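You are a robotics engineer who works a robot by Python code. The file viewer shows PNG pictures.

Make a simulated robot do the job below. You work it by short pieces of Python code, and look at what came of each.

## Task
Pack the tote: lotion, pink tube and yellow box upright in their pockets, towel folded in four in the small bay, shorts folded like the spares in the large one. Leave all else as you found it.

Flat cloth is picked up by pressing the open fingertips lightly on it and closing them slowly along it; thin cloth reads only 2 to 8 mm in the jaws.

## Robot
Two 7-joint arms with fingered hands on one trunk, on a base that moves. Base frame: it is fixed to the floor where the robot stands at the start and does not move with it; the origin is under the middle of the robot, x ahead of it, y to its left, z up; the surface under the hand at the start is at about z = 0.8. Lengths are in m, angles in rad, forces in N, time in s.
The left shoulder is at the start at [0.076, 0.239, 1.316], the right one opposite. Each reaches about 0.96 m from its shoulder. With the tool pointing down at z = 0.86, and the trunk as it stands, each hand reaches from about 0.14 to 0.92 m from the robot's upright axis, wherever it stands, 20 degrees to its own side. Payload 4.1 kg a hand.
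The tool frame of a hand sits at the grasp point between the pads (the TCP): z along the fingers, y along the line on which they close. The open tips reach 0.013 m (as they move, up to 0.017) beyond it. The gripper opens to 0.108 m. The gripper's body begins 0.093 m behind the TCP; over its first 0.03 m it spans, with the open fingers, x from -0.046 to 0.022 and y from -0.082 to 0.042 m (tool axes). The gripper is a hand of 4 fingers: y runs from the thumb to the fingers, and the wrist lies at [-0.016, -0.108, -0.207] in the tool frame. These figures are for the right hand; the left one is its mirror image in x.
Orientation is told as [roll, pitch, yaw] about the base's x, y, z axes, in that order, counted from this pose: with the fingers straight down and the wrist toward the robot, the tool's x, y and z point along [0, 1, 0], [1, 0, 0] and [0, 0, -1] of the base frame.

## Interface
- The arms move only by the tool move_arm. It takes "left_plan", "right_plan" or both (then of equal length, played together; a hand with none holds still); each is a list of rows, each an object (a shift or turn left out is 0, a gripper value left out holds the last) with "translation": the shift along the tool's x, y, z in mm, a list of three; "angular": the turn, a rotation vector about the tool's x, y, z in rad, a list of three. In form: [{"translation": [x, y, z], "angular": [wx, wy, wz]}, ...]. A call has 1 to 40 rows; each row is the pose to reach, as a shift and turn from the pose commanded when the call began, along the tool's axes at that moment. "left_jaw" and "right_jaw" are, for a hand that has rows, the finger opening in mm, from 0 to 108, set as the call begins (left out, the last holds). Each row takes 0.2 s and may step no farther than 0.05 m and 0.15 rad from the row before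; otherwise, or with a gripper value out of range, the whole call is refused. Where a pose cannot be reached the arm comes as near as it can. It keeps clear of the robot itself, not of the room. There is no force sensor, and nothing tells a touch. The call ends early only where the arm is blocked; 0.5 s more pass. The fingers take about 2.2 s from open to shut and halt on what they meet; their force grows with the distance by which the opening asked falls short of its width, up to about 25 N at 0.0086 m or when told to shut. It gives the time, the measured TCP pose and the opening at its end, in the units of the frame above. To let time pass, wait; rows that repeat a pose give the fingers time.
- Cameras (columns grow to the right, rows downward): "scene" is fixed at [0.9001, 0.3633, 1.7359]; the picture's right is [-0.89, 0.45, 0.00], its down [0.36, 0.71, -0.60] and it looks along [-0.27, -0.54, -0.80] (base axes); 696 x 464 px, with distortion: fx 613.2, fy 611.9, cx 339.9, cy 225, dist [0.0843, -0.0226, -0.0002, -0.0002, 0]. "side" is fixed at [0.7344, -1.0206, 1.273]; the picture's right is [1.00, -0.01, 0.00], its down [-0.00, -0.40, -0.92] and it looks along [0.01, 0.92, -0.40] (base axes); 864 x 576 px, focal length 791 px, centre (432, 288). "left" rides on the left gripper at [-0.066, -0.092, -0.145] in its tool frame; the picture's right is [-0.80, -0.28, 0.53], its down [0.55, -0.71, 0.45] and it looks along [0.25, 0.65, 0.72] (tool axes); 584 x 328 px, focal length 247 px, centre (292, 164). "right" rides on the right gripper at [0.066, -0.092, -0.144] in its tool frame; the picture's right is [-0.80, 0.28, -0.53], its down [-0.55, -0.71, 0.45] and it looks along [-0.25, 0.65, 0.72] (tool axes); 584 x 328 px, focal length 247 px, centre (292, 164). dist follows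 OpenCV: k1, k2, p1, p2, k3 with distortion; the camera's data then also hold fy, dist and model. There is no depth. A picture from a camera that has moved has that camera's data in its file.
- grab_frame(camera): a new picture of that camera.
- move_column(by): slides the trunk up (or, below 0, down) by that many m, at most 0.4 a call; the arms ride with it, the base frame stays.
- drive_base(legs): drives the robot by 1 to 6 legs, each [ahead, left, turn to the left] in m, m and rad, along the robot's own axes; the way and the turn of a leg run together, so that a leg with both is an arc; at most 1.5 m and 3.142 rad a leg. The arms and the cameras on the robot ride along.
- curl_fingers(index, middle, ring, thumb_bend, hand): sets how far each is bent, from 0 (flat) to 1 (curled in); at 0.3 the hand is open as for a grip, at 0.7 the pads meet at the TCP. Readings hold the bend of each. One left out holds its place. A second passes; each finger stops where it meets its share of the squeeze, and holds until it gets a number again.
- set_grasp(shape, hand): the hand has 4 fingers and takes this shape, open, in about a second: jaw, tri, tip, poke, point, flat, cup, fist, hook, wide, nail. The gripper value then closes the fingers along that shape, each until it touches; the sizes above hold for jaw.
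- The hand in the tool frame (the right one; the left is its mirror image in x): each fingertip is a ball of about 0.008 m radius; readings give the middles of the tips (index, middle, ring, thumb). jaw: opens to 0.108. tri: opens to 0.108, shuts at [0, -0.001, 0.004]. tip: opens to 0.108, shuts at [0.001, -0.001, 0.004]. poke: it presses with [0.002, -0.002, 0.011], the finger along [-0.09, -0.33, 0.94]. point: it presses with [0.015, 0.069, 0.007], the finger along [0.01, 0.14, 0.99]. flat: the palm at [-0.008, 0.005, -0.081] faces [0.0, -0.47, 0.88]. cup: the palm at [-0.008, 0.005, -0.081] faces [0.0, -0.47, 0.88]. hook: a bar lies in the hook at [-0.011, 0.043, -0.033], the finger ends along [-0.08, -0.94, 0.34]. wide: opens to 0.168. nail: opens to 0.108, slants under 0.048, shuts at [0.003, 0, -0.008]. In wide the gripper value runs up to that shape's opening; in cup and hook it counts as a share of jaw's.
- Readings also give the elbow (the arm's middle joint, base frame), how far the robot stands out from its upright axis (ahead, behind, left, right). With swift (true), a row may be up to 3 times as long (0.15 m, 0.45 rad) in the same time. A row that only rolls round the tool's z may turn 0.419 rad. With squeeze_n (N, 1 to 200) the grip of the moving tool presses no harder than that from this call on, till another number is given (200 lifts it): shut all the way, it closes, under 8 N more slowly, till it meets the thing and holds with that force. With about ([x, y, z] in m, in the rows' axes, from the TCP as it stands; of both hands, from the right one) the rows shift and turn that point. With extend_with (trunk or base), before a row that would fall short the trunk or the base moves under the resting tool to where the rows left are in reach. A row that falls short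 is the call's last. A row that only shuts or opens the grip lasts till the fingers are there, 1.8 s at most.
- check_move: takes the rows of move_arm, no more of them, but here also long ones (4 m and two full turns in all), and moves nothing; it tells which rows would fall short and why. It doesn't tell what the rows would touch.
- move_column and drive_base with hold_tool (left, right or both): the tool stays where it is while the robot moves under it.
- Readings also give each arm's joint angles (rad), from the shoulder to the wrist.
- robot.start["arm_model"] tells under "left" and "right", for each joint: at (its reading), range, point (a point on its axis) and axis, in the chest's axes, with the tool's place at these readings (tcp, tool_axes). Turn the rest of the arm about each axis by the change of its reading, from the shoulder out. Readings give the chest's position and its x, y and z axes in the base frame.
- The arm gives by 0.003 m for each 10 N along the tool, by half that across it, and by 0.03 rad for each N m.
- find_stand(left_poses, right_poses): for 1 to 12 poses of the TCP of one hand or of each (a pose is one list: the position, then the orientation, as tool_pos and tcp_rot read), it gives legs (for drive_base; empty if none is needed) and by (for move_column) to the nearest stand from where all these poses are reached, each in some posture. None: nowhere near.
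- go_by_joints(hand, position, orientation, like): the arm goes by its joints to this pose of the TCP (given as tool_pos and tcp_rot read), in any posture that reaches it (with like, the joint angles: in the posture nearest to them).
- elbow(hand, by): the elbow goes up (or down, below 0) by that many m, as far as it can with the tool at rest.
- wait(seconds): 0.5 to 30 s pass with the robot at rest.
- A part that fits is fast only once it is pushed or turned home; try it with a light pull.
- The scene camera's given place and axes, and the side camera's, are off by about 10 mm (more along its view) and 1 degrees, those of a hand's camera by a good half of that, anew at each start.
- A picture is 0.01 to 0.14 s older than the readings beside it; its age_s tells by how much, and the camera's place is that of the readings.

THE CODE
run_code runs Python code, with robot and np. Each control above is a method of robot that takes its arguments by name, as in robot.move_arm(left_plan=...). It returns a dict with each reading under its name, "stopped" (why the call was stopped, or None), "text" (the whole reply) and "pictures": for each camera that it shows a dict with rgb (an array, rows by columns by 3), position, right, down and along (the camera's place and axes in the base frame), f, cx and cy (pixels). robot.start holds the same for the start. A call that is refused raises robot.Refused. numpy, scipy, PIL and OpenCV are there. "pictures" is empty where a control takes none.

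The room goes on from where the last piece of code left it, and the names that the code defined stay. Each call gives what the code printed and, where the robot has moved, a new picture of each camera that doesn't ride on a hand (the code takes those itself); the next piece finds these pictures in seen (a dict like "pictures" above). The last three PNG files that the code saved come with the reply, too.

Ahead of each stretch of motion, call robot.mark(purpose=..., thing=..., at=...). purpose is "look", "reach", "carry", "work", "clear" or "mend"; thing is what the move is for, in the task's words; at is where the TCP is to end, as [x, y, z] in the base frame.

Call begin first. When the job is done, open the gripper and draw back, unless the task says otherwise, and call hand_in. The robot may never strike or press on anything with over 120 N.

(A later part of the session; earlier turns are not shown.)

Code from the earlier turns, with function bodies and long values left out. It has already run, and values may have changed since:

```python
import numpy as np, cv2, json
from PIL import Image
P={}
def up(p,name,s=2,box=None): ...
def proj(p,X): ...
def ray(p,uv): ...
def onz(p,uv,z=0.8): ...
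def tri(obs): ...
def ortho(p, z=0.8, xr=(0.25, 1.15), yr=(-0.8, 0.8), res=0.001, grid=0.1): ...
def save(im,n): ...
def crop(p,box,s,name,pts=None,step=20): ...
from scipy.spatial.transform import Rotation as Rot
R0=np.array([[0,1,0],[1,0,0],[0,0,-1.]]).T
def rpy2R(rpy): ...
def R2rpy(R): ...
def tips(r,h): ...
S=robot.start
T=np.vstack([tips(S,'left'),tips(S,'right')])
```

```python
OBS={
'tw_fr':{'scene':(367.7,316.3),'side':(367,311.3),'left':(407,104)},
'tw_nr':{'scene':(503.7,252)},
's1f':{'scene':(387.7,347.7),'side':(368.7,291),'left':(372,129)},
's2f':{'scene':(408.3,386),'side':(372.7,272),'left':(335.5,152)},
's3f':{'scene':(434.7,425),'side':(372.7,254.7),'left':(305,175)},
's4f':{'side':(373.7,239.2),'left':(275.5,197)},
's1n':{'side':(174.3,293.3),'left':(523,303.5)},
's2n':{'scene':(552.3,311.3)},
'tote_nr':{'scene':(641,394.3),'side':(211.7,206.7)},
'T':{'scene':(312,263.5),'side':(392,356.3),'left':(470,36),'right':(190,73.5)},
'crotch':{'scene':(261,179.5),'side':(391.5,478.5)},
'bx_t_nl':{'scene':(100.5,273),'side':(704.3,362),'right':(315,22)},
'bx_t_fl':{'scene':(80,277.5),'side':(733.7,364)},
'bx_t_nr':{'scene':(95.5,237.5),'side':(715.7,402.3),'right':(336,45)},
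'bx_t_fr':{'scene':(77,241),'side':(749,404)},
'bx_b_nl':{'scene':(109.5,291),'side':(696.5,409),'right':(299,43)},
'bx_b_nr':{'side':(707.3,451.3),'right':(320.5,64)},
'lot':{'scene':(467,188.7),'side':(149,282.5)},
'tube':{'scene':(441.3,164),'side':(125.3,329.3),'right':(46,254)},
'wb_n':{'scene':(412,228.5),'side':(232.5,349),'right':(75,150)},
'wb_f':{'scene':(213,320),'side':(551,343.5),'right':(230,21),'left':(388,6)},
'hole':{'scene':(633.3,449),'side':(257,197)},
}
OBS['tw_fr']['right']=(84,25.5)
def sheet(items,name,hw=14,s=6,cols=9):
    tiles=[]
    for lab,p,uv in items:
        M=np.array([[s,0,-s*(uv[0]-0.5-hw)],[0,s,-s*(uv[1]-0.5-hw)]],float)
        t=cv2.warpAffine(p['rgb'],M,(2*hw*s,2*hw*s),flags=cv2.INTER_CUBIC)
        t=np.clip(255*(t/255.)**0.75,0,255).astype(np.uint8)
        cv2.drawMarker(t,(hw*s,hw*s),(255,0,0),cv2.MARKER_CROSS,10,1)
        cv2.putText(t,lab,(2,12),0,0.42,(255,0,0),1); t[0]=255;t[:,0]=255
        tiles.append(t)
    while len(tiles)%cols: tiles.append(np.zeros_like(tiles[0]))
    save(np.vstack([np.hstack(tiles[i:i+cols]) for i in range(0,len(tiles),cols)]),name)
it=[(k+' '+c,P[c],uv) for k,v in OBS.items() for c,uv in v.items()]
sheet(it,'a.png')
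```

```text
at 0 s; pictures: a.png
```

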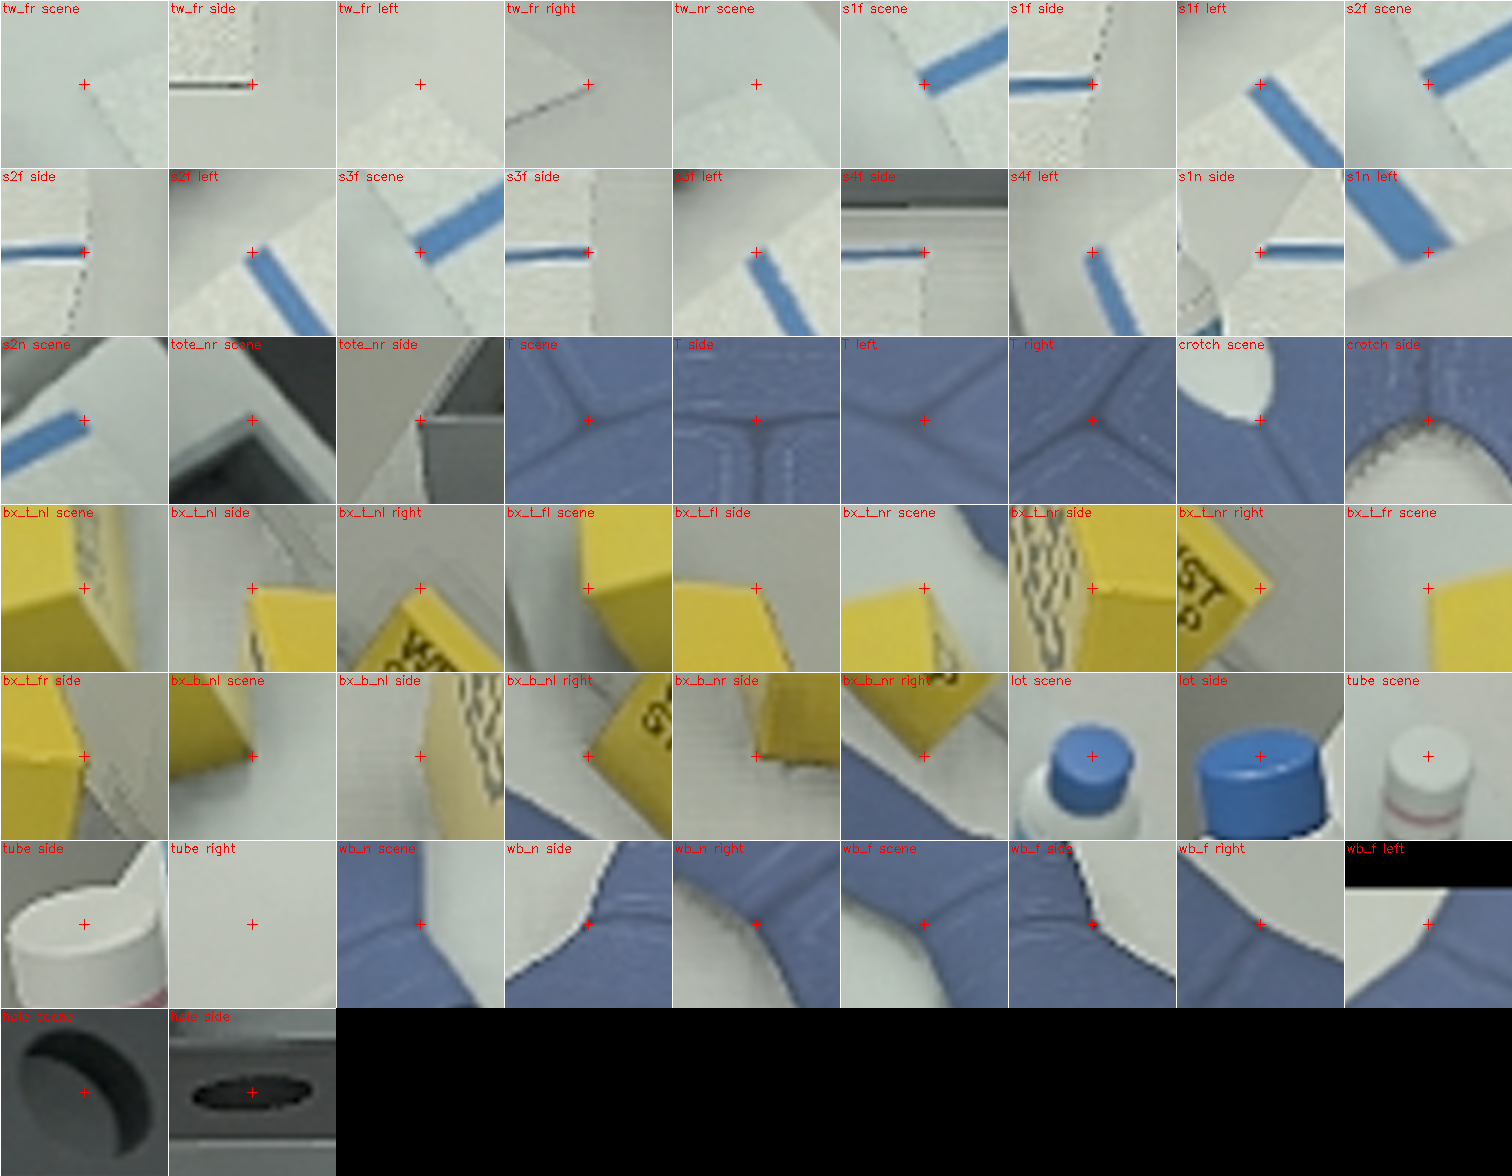

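```python
from scipy.optimize import least_squares
OBS['bx_t_nl']['right']=(312.5,24); OBS['bx_t_nl']['scene']=(99.8,273.8);OBS['bx_t_fl']['scene']=(80,278.3)
OBS['T']['side']=(392.3,356.6); OBS['T']['right']=(190.3,74)
del OBS['wb_f']; del OBS['wb_n']
KN=[('side',T[3],(203.3,133.3)),('side',T[0],(286,136)),('side',T[7],(73.7,301.7)),('side',T[6],(202,308.3)),
    ('scene',T[7],(405.3,85)),('scene',T[4],(350,113)),('scene',T[0],(502.3,302)),('scene',T[1],(512.3,313.3)),('scene',T[2],(521.7,322))]
def adj(p,d):
    # d: rotvec and shift in the camera's own axes
    q=dict(p); A=np.stack([p['right'],p['down'],p['along']],1)
    U,_,Vt=np.linalg.svd(A); A=U@Vt
    B=A@Rot.from_rotvec(d[:3]).as_matrix()
    q['right'],q['down'],q['along']=B.T; q['position']=np.asarray(p['position'])+A@d[3:]
    return q
cams=['scene','side','left','right']
names=[k for k,v in OBS.items() if len(v)>1]
X0=np.array([tri([(P[c],uv) for c,uv in OBS[k].items()])[0] for k in names])
flat=['tw_fr','s1f','s2f','s3f','s4f','s1n']
def res(x):
    C={c:adj(P[c],x[6*i:6*i+6]) for i,c in enumerate(cams)}
    X=x[25:].reshape(-1,3); r=[]
    for i,c in enumerate(cams):
        k=1 if i<2 else 0.6
        r+=list(x[6*i:6*i+3]/(0.012*k))+list(x[6*i+3:6*i+6]/(np.array([0.007,0.007,0.012])*k))
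    for k,Xk in zip(names,X):
        for c,uv in OBS[k].items(): r+=list((proj(C[c],Xk)[0]-uv)/0.6)
        if k in flat: r.append((Xk[2]-x[24]-0.001)/0.001)
        if k.startswith('bx_b'): r.append((Xk[2]-x[24])/0.001)
    for c,Xk,uv in KN: r+=list((proj(C[c],Xk)[0]-uv)/1.5)
    return np.array(r)
sol=least_squares(res,np.r_[np.zeros(24),0.8,X0.ravel()],loss='soft_l1')
x=sol.x; D={c:x[6*i:6*i+6] for i,c in enumerate(cams)}
C={c:adj(P[c],D[c]) for c in cams}
np.set_printoptions(precision=4,suppress=True,linewidth=150)
print(D,'table',x[24],sol.cost)
for k,Xk in zip(names,x[25:].reshape(-1,3)): print(k,Xk,[np.round(proj(C[c],Xk)[0]-uv,1) for c,uv in OBS[k].items()])
for c,Xk,uv in KN: print(c,np.round(proj(C[c],Xk)[0]-uv,1))
ZT=x[24]
save(ortho(C['scene'],ZT),'a.png'); save(ortho(C['side'],ZT),'b.png'); save(ortho(C['left'],ZT,yr=(-0.4,0.8)),'c.png')
```

```text
{'scene': array([-0.0163, -0.011 ,  0.0048, -0.0023,  0.0064,  0.002 ]), 'side': array([-0.0115,  0.0019,  0.0017, -0.0015,  0.002 , -0.0038]), 'left': array([-0.0041,  0.0003,  0.0073,  0.0009,  0.0063,  0.0031]), 'right': array([ 0.0009,  0.0036, -0.0021,  0.0004,  0.0027,  0.0023])} table 0.8011545860696102 15.921090132298925
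tw_fr [ 0.6536 -0.0532  0.802 ] [array([-0.1, -0.1]), array([-0.2, -0.5]), array([-0.2,  0.4]), array([0.3, 0.2])]
s1f [0.6518 0.0122 0.8021] [array([-0.1,  0.1]), array([-0.2, -0. ]), array([ 0. , -0.1])]
s2f [0.6541 0.083  0.802 ] [array([0.3, 0.1]), array([ 0.3, -0.3]), array([ 0.6, -0.1])]
s3f [0.6499 0.1522 0.8022] [array([ 0.1, -0. ]), array([0.1, 0. ]), array([0.1, 0. ])]
s4f [0.6469 0.223  0.8019] [array([-0.2,  0. ]), array([-0.2, -0.3])]
s1n [0.3755 0.0057 0.8026] [array([0.2, 0.2]), array([0. , 0.1])]
tote_nr [0.3734 0.2554 0.8494] [array([ 0.1, -0.1]), array([0.2, 0.1])]
T [ 0.6931 -0.1887  0.8061] [array([0.2, 0. ]), array([-0.1,  0.1]), array([-0.1, -0. ]), array([ 0.2, -0.2])]
crotch [ 0.7002 -0.4166  0.8021] [array([-0.8,  0.2]), array([-0.3, -0. ])]
bx_t_nl [ 1.0264 -0.2997  0.8592] [array([-0.7, -0.1]), array([-0.4,  0.3]), array([-0.1, -0.6])]
bx_t_fl [ 1.056  -0.3046  0.8597] [array([-0.1, -0. ]), array([-0.1,  0. ])]
bx_t_nr [ 1.0135 -0.376   0.8588] [array([ 0.4, -0.2]), array([ 0.4, -0.3]), array([-1. ,  1.7])]
bx_t_fr [ 1.0432 -0.3816  0.8599] [array([0.2, 0. ]), array([ 0.1, -0. ])]
bx_b_nl [ 1.0266 -0.3001  0.8013] [array([0.5, 0.1]), array([0.1, 0.2]), array([ 0.2, -0.4])]
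bx_b_nr [ 1.0132 -0.3759  0.8011] [array([-0.,  0.]), array([ 0.1, -0.1])]
lot [ 0.403  -0.1556  0.8907] [array([ 0., -0.]), array([0., 0.])]
tube [ 0.4007 -0.24    0.8713] [array([-0.3, -0.2]), array([0.2, 0. ]), array([-0.1,  0.1])]
hole [0.4385 0.3093 0.8496] [array([-0.3,  0.2]), array([-0.5, -0.2])]
side [0.6 0.2]
side [0.3 2.4]
side [-0.4 -1.2]
side [0. 1.]
scene [-0.3 -0. ]
scene [ 0.2 -0.1]
scene [ 1.8 -0.6]
scene [-0.  -0.2]
scene [-0.4  0.9]
at 0 s; pictures: a.png, b.png, c.png
```

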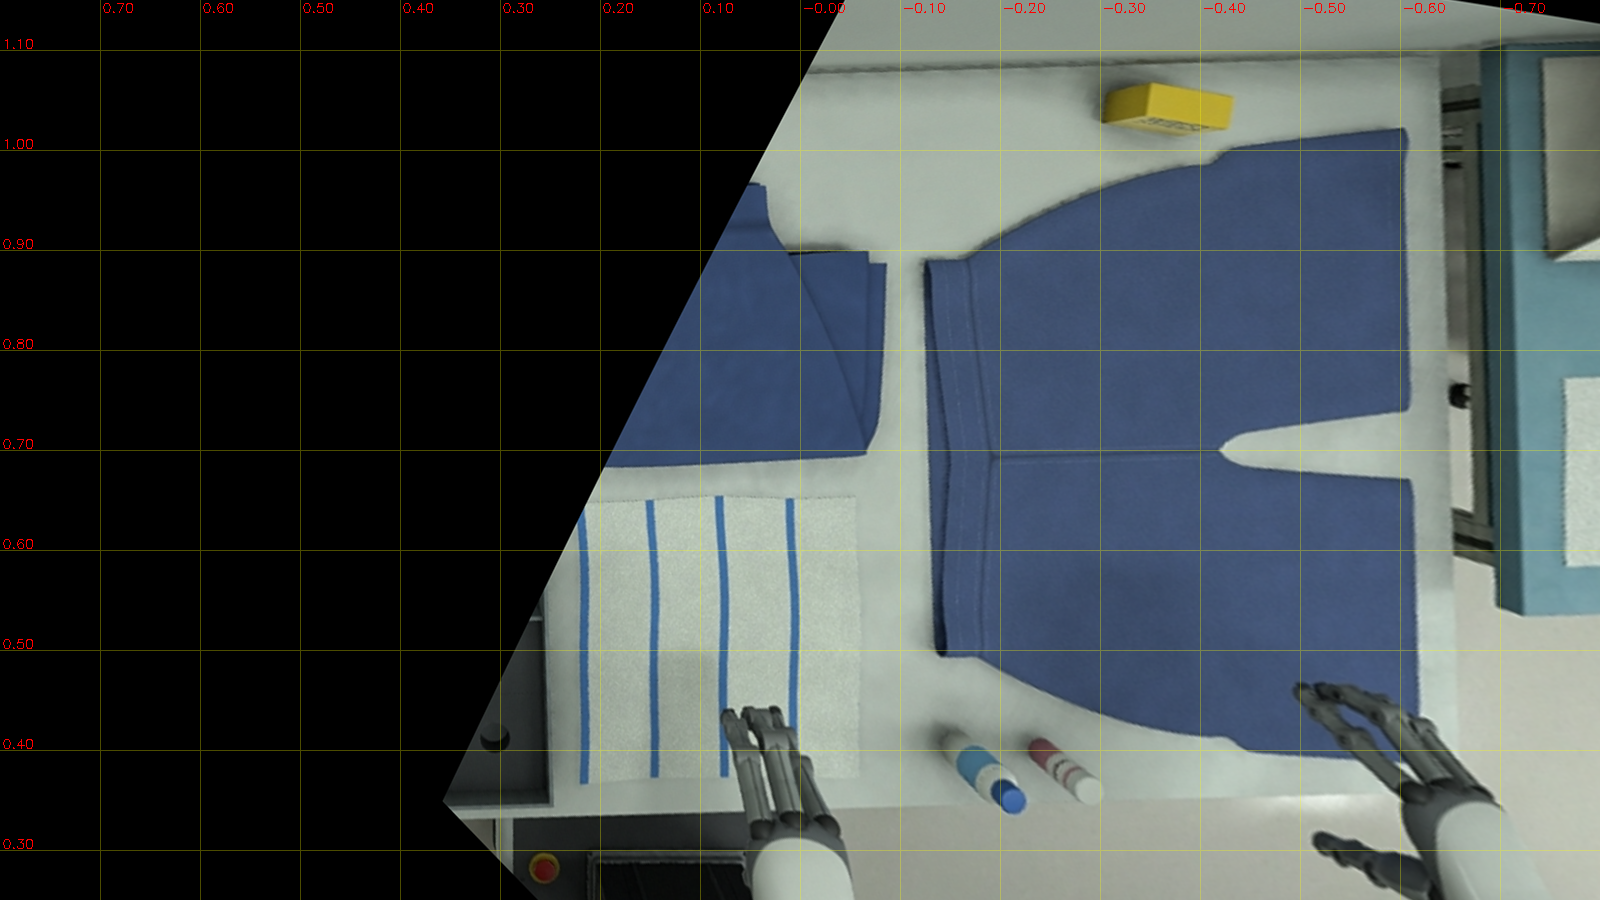

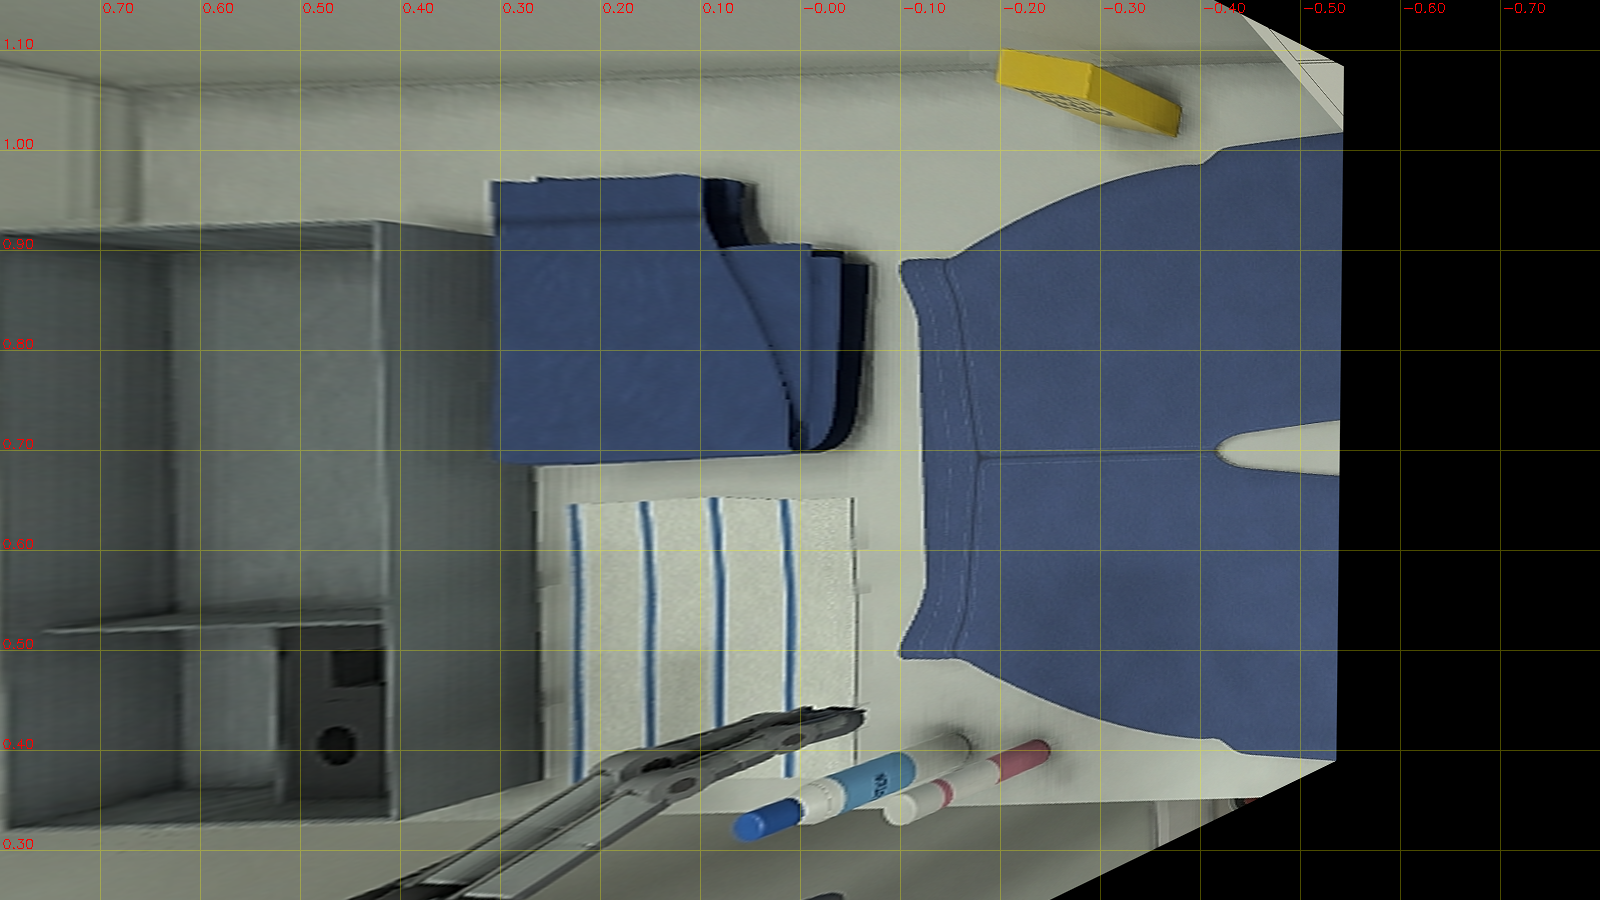

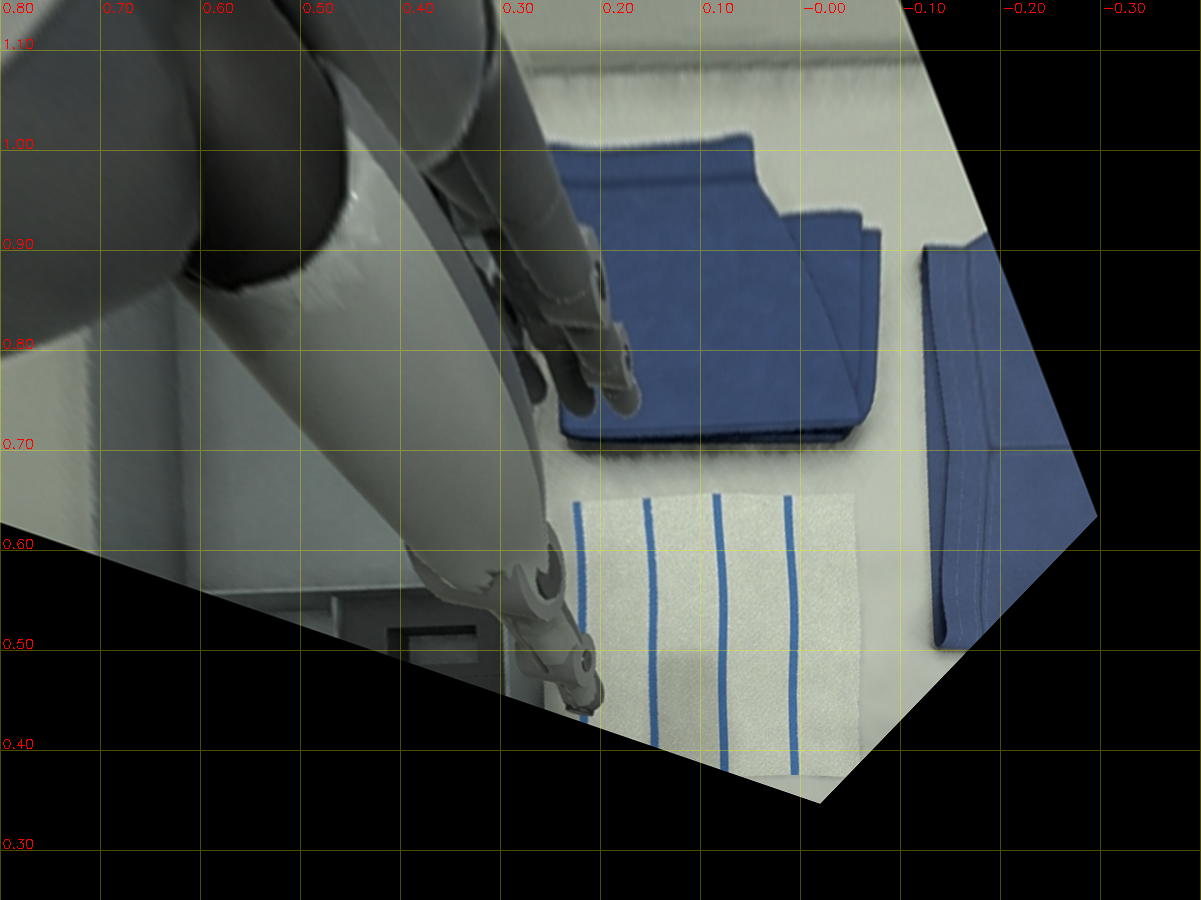

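```python
def avg(c,n=6):
    ims=[];
    for i in range(n):
        p=robot.grab_frame(camera=c)['pictures'][c]; ims.append(p['rgb'].astype(float))
    q=adj(p,D[c]); q['rgb']=np.mean(ims,0).astype(np.uint8); return q
def gam(im,g=0.6): return np.clip(255*(im/255.)**g,0,255).astype(np.uint8)
for nm,uv in dict(nr=(211.7,206.7),fr=(528,202.3),fl=(503.7,151.3),nl=(248,154.2),divr=(318,204),divl=(332,158)).items(): print(nm,onz(C['side'],uv,0.85))
for nm,uv in dict(nr_b=(214.2,233.5),flb_in=(501,172),nlb_in=(250.5,174.5)).items(): print(nm,onz(C['side'],uv,0.802))
L=dict(C['left']); L['rgb']=gam(L['rgb'])
crop(L,(100,220,340,328),6,'a.png',step=10)
L=dict(C['side']); L['rgb']=gam(L['rgb'])
crop(L,(205,145,355,240),10,'b.png',step=10)
L=dict(C['scene']); L['rgb']=gam(L['rgb'])
crop(L,(520,370,696,464),8,'c.png',step=10)
```

```text
nr [0.3735 0.2543 0.85  ]
fr [0.9105 0.2714 0.85  ]
fl [0.901  0.6178 0.85  ]
nl [0.3649 0.6009 0.85  ]
divr [0.5513 0.2666 0.85  ]
divl [0.5436 0.5681 0.85  ]
nr_b [0.3724 0.2539 0.802 ]
flb_in [0.8979 0.6284 0.802 ]
nlb_in [0.3626 0.616  0.802 ]
at 0 s; pictures: a.png, b.png, c.png
```

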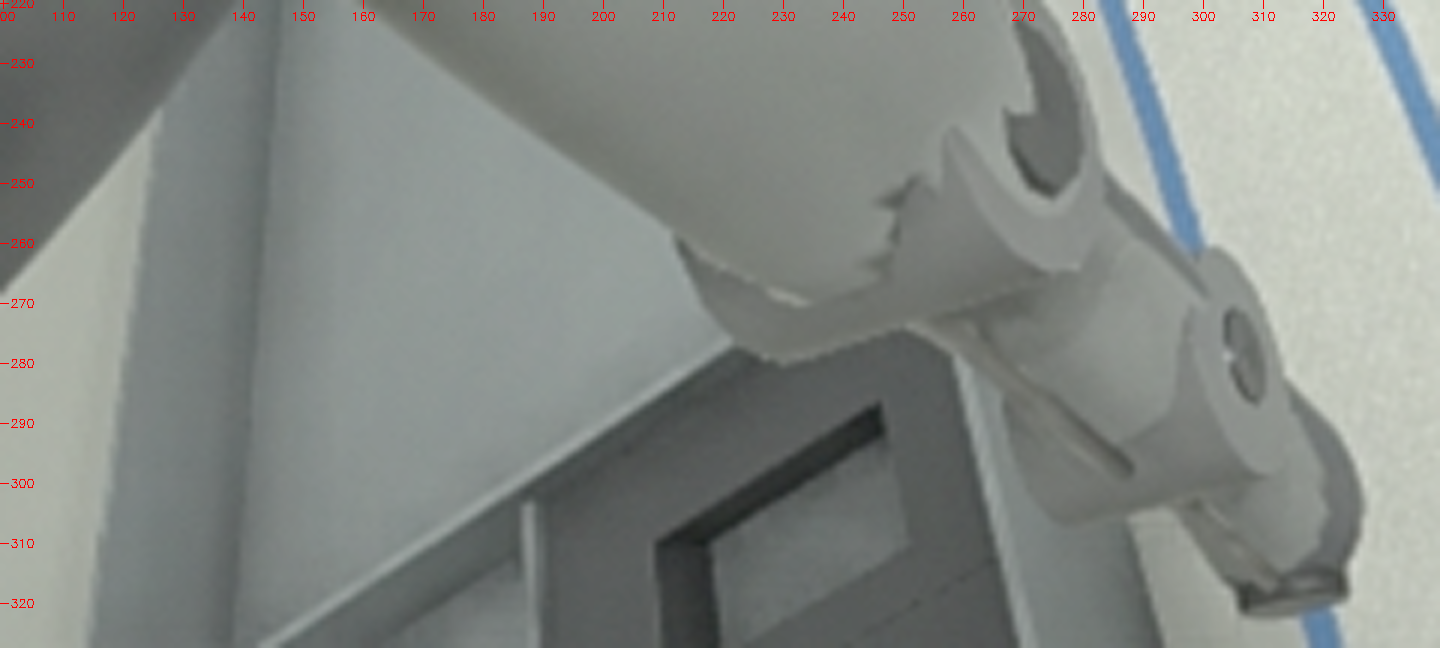

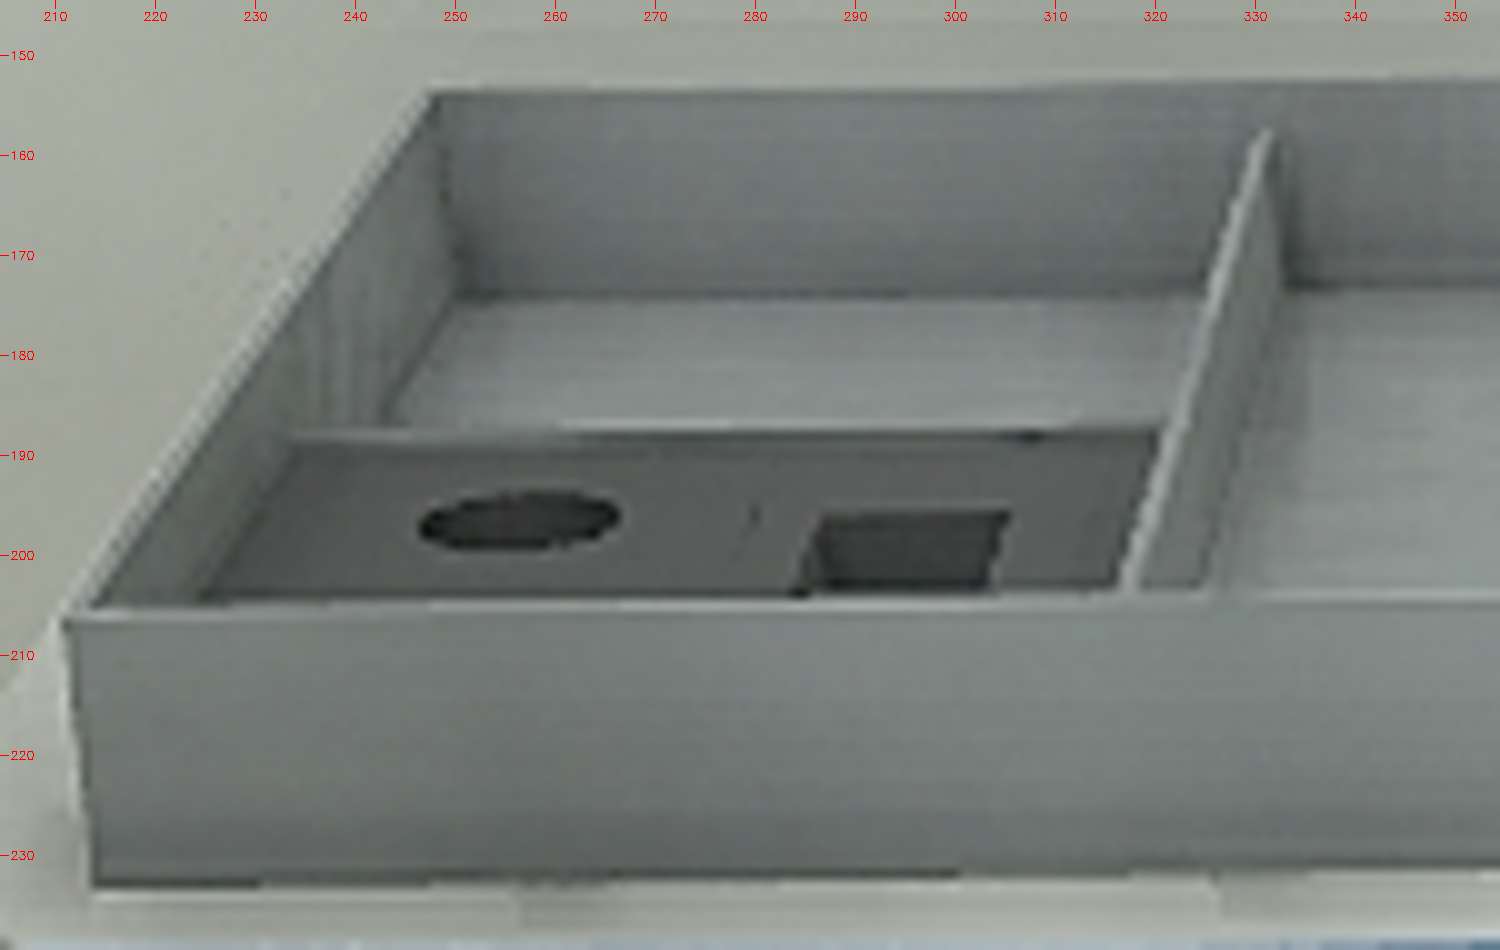

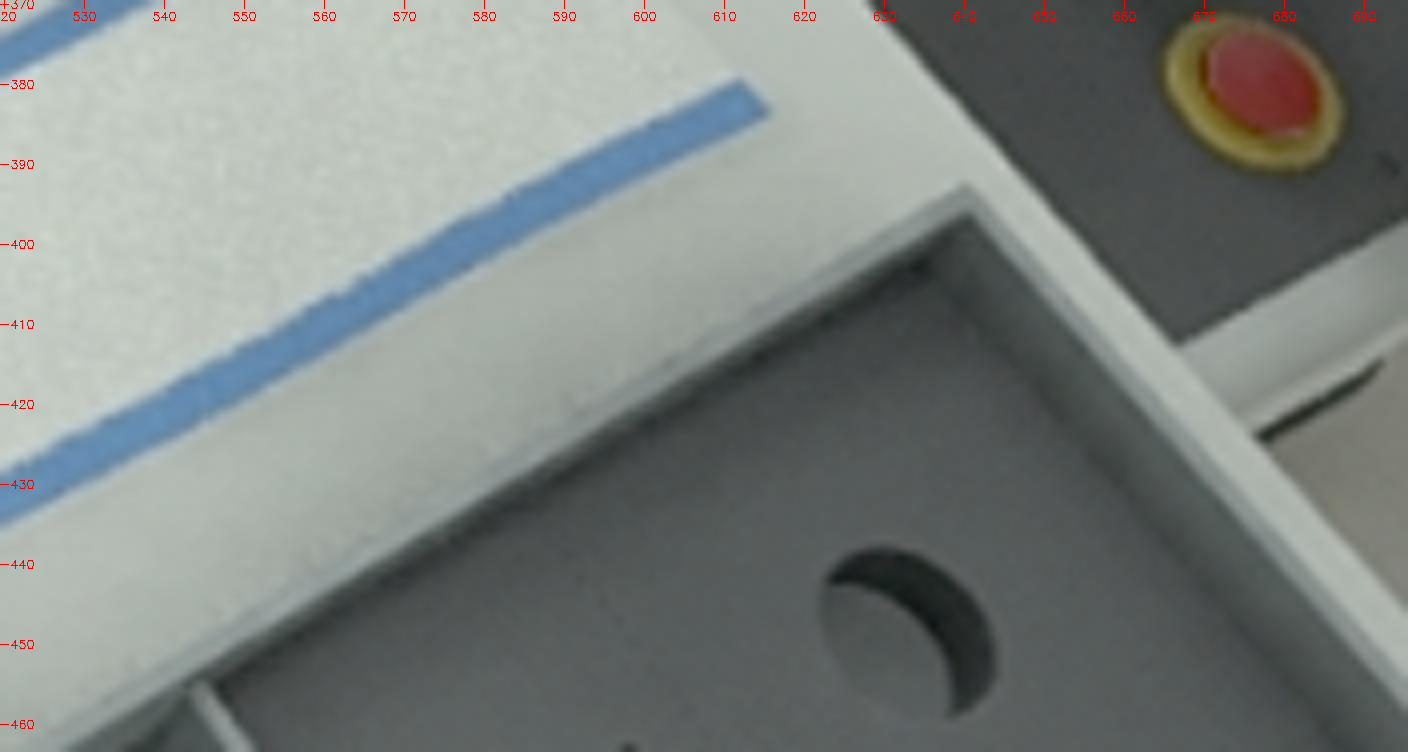

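```python
X,e=tri([(C['left'],(209.2,310.3)),(C['side'],(305.8,195.9))]);print('pk far-left',X,e)
for zf in (0.82,0.825):
  print(zf)
  print(' fr',onz(C['left'],(246.7,287),zf),' fl',onz(C['left'],(209.2,310.3),zf),'nl',onz(C['side'],(287,196.3),zf),'nr',onz(C['scene'],(598.4,462.7),zf), 'nr left',onz(C['left'],(251.3,311),zf))
  print(' tube hole',onz(C['scene'],(633.3,449.3),zf),[onz(C['scene'],u,zf) for u in [(622.2,446),(644.2,451.5),(630,438.3),(636,460)]])
  print(' lot hole',onz(C['side'],(256.6,197),zf),[onz(C['side'],u,zf) for u in [(246.5,197.7),(266.8,196.4),(257.5,194),(255.5,200)]])
print('floor of pocket',onz(C['left'],(218.3,310.3),0.804),onz(C['left'],(218.3,310.3),0.807))
print('divider', onz(C['scene'],(544.3,455.5),0.84),onz(C['side'],(331.3,157.7),0.84))
print('small divider',tri([(C['left'],(188,304)),(C['side'],(321.5,187.5))]))
# items
for nm,z,a,b in [('tube',0.868,(113,331),(138,327)),('cap',0.889,(138.5,284),(159.7,281)),('lotbody',0.85,(137.5,312),(168.5,309))]:
    print(nm,np.linalg.norm(onz(C['side'],a,z)-onz(C['side'],b,z)))
crop(C['side'],(100,270,190,400),9,'a.png',step=10)
save(gam(ortho(C['left'],0.822,xr=(0.35,0.65),yr=(0.2,0.65),res=0.0005,grid=0.05)),'b.png')
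crop(C['side'],(385,210,595,325),7,'c.png',step=10)
```

```text
pk far-left [0.5121 0.3867 0.8258] [array([-0.4, -0.4]), array([-0.4,  0.3])]
0.82
 fr [0.5161 0.3087 0.82  ]  fl [0.5136 0.392  0.82  ] nl [0.4746 0.4052 0.82  ] nr [0.4784 0.3008 0.82  ] nr left [0.4811 0.3076 0.82  ]
 tube hole [0.4226 0.3076 0.82  ] [array([0.4332, 0.2975, 0.82  ]), array([0.4112, 0.3163, 0.82  ]), array([0.4159, 0.294 , 0.82  ]), array([0.4296, 0.3202, 0.82  ])]
 lot hole [0.4182 0.4016 0.82  ] [array([0.4001, 0.3976, 0.82  ]), array([0.4367, 0.4051, 0.82  ]), array([0.4163, 0.4203, 0.82  ]), array([0.4197, 0.3834, 0.82  ])]
0.825
 fr [0.5141 0.3047 0.825 ]  fl [0.5116 0.3868 0.825 ] nl [0.4774 0.3894 0.825 ] nr [0.4807 0.3011 0.825 ] nr left [0.4796 0.3036 0.825 ]
 tube hole [0.4252 0.3079 0.825 ] [array([0.4358, 0.2979, 0.825 ]), array([0.4139, 0.3166, 0.825 ]), array([0.4186, 0.2944, 0.825 ]), array([0.4322, 0.3205, 0.825 ])]
 lot hole [0.4217 0.3859 0.825 ] [array([0.4038, 0.3819, 0.825 ]), array([0.44  , 0.3893, 0.825 ]), array([0.4198, 0.4043, 0.825 ]), array([0.4231, 0.3678, 0.825 ])]
floor of pocket [0.5123 0.388  0.804 ] [0.5111 0.385  0.807 ]
divider [0.5473 0.2629 0.84  ] [0.5374 0.6082 0.84  ]
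small divider (array([0.5373, 0.4299, 0.8297]), [array([0.2, 0.2]), array([ 0.2, -0.2])])
tube 0.026396735954155454
cap 0.024265262480910654
lotbody 0.036287385803866375
at 0 s; pictures: a.png, b.png, c.png
```

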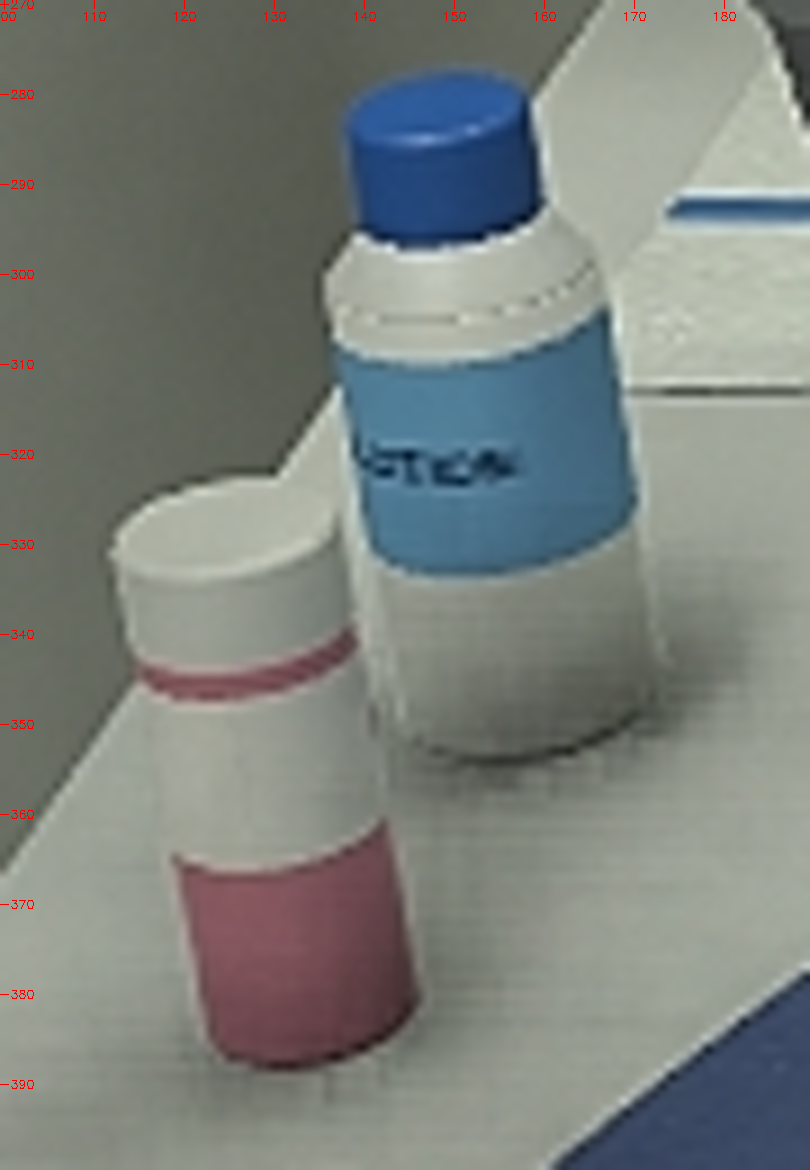

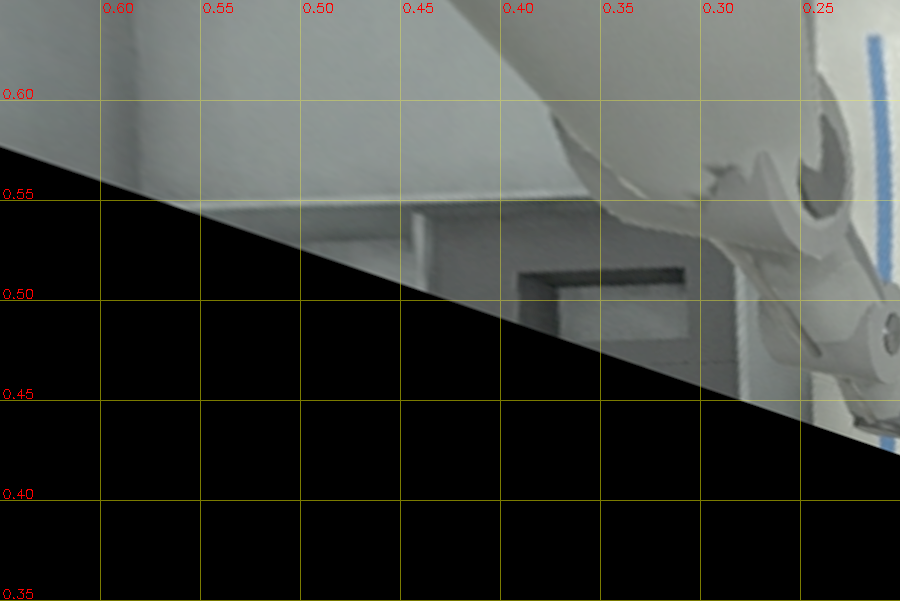

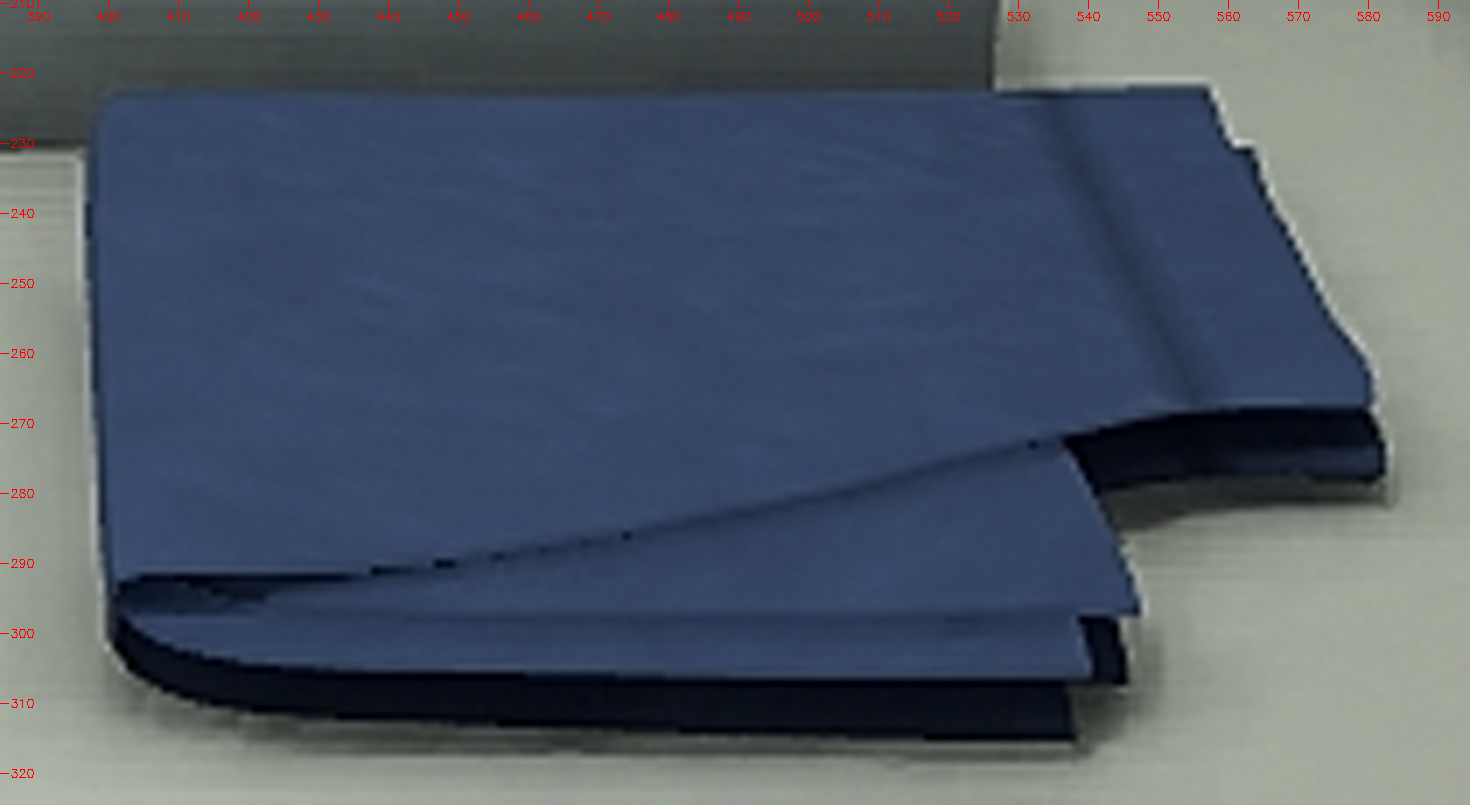

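```python
sp={'waist_out':{'scene':(210,451),'side':(580.5,268),'left':(292.5,54.5)},
'hem_top':{'scene':(227.5,372.7),'side':(547.6,297.6),'left':(339.5,37)},
'hem_low':{'scene':(231,359.5),'side':(540.5,306.5),'left':(350,34)},
'fold_out':{'scene':(342.5,321.5),'side':(401.5,294),'left':(386,80)},
'fold_in':{'side':(399,223.5),'left':(260,168)},
'waist_in':{'side':(557.3,222)}}
for k,v in sp.items():
    if len(v)>1: print(k,tri([(C[c],u) for c,u in v.items()]))
    else: print(k,onz(C['side'],v['side'],0.825))
sheet([(k+' '+c,P[c],uv) for k,v in sp.items() for c,uv in v.items()],'a.png')
L=dict(C['left']); L['rgb']=gam(L['rgb'])
crop(L,(230,25,400,185),7,'b.png',step=10)
L=dict(C['scene']); L['rgb']=gam(L['rgb'])
crop(L,(195,215,445,464),5,'c.png',step=10)
def fs(l=None,r=None):
    kw={}
    if l: kw['left_poses']=l
    if r: kw['right_poses']=r
    o=robot.find_stand(**kw); print({k:v for k,v in o.items() if k in('legs','by','text')})
fs(r=[[1.035,-0.34,0.845,0,0,0]])
fs(r=[[1.035,-0.34,0.845,0,-0.5,0]])
fs(l=[[0.87,-0.16,0.81,0,0,0],[0.51,-0.16,0.81,0,0,0]],r=[[1.0,-0.58,0.81,0,0,0],[0.41,-0.58,0.81,0,0,0]])
fs(l=[[0.403,-0.156,0.86,0,0,-0.5],[0.42,0.386,0.86,0,0,0]])
```

```text
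waist_out (array([0.962 , 0.0461, 0.8252]), [array([0.2, 1.9]), array([ 0.3, -1.9]), array([ 1.6, -0.2])])
hem_top (array([ 0.899 , -0.0555,  0.8223]), [array([0.3, 0.8]), array([ 0.2, -0.4]), array([ 0.6, -0.4])])
hem_low (array([ 0.8869, -0.0753,  0.8189]), [array([0.1, 0.9]), array([ 0.1, -0.7]), array([ 0.8, -0.3])])
fold_out (array([ 0.7014, -0.0519,  0.8268]), [array([-0. ,  0.1]), array([ 0.2, -0.2]), array([0.3, 0.1])])
fold_in (array([0.693 , 0.2158, 0.8359]), [array([ 1.5, -2.1]), array([1.8, 1.3])])
waist_in [0.9576 0.2405 0.825 ]
{'text': 'legs: [[0.3, -0.075, 0.0]]\nby: -0.1', 'legs': [[0.3, -0.075, 0.0]], 'by': -0.1}
{'text': 'legs: [[0.3, -0.075, 0.0]]\nby: 0.0', 'legs': [[0.3, -0.075, 0.0]], 'by': 0.0}
{'text': 'legs: [[0.375, -0.15, 0.0]]\nby: 0.0', 'legs': [[0.375, -0.15, 0.0]], 'by': 0.0}
{'text': 'legs: []\nby: 0.0', 'legs': [], 'by': 0.0}
at 0 s; pictures: scene, side, a.png, b.png, c.png
```

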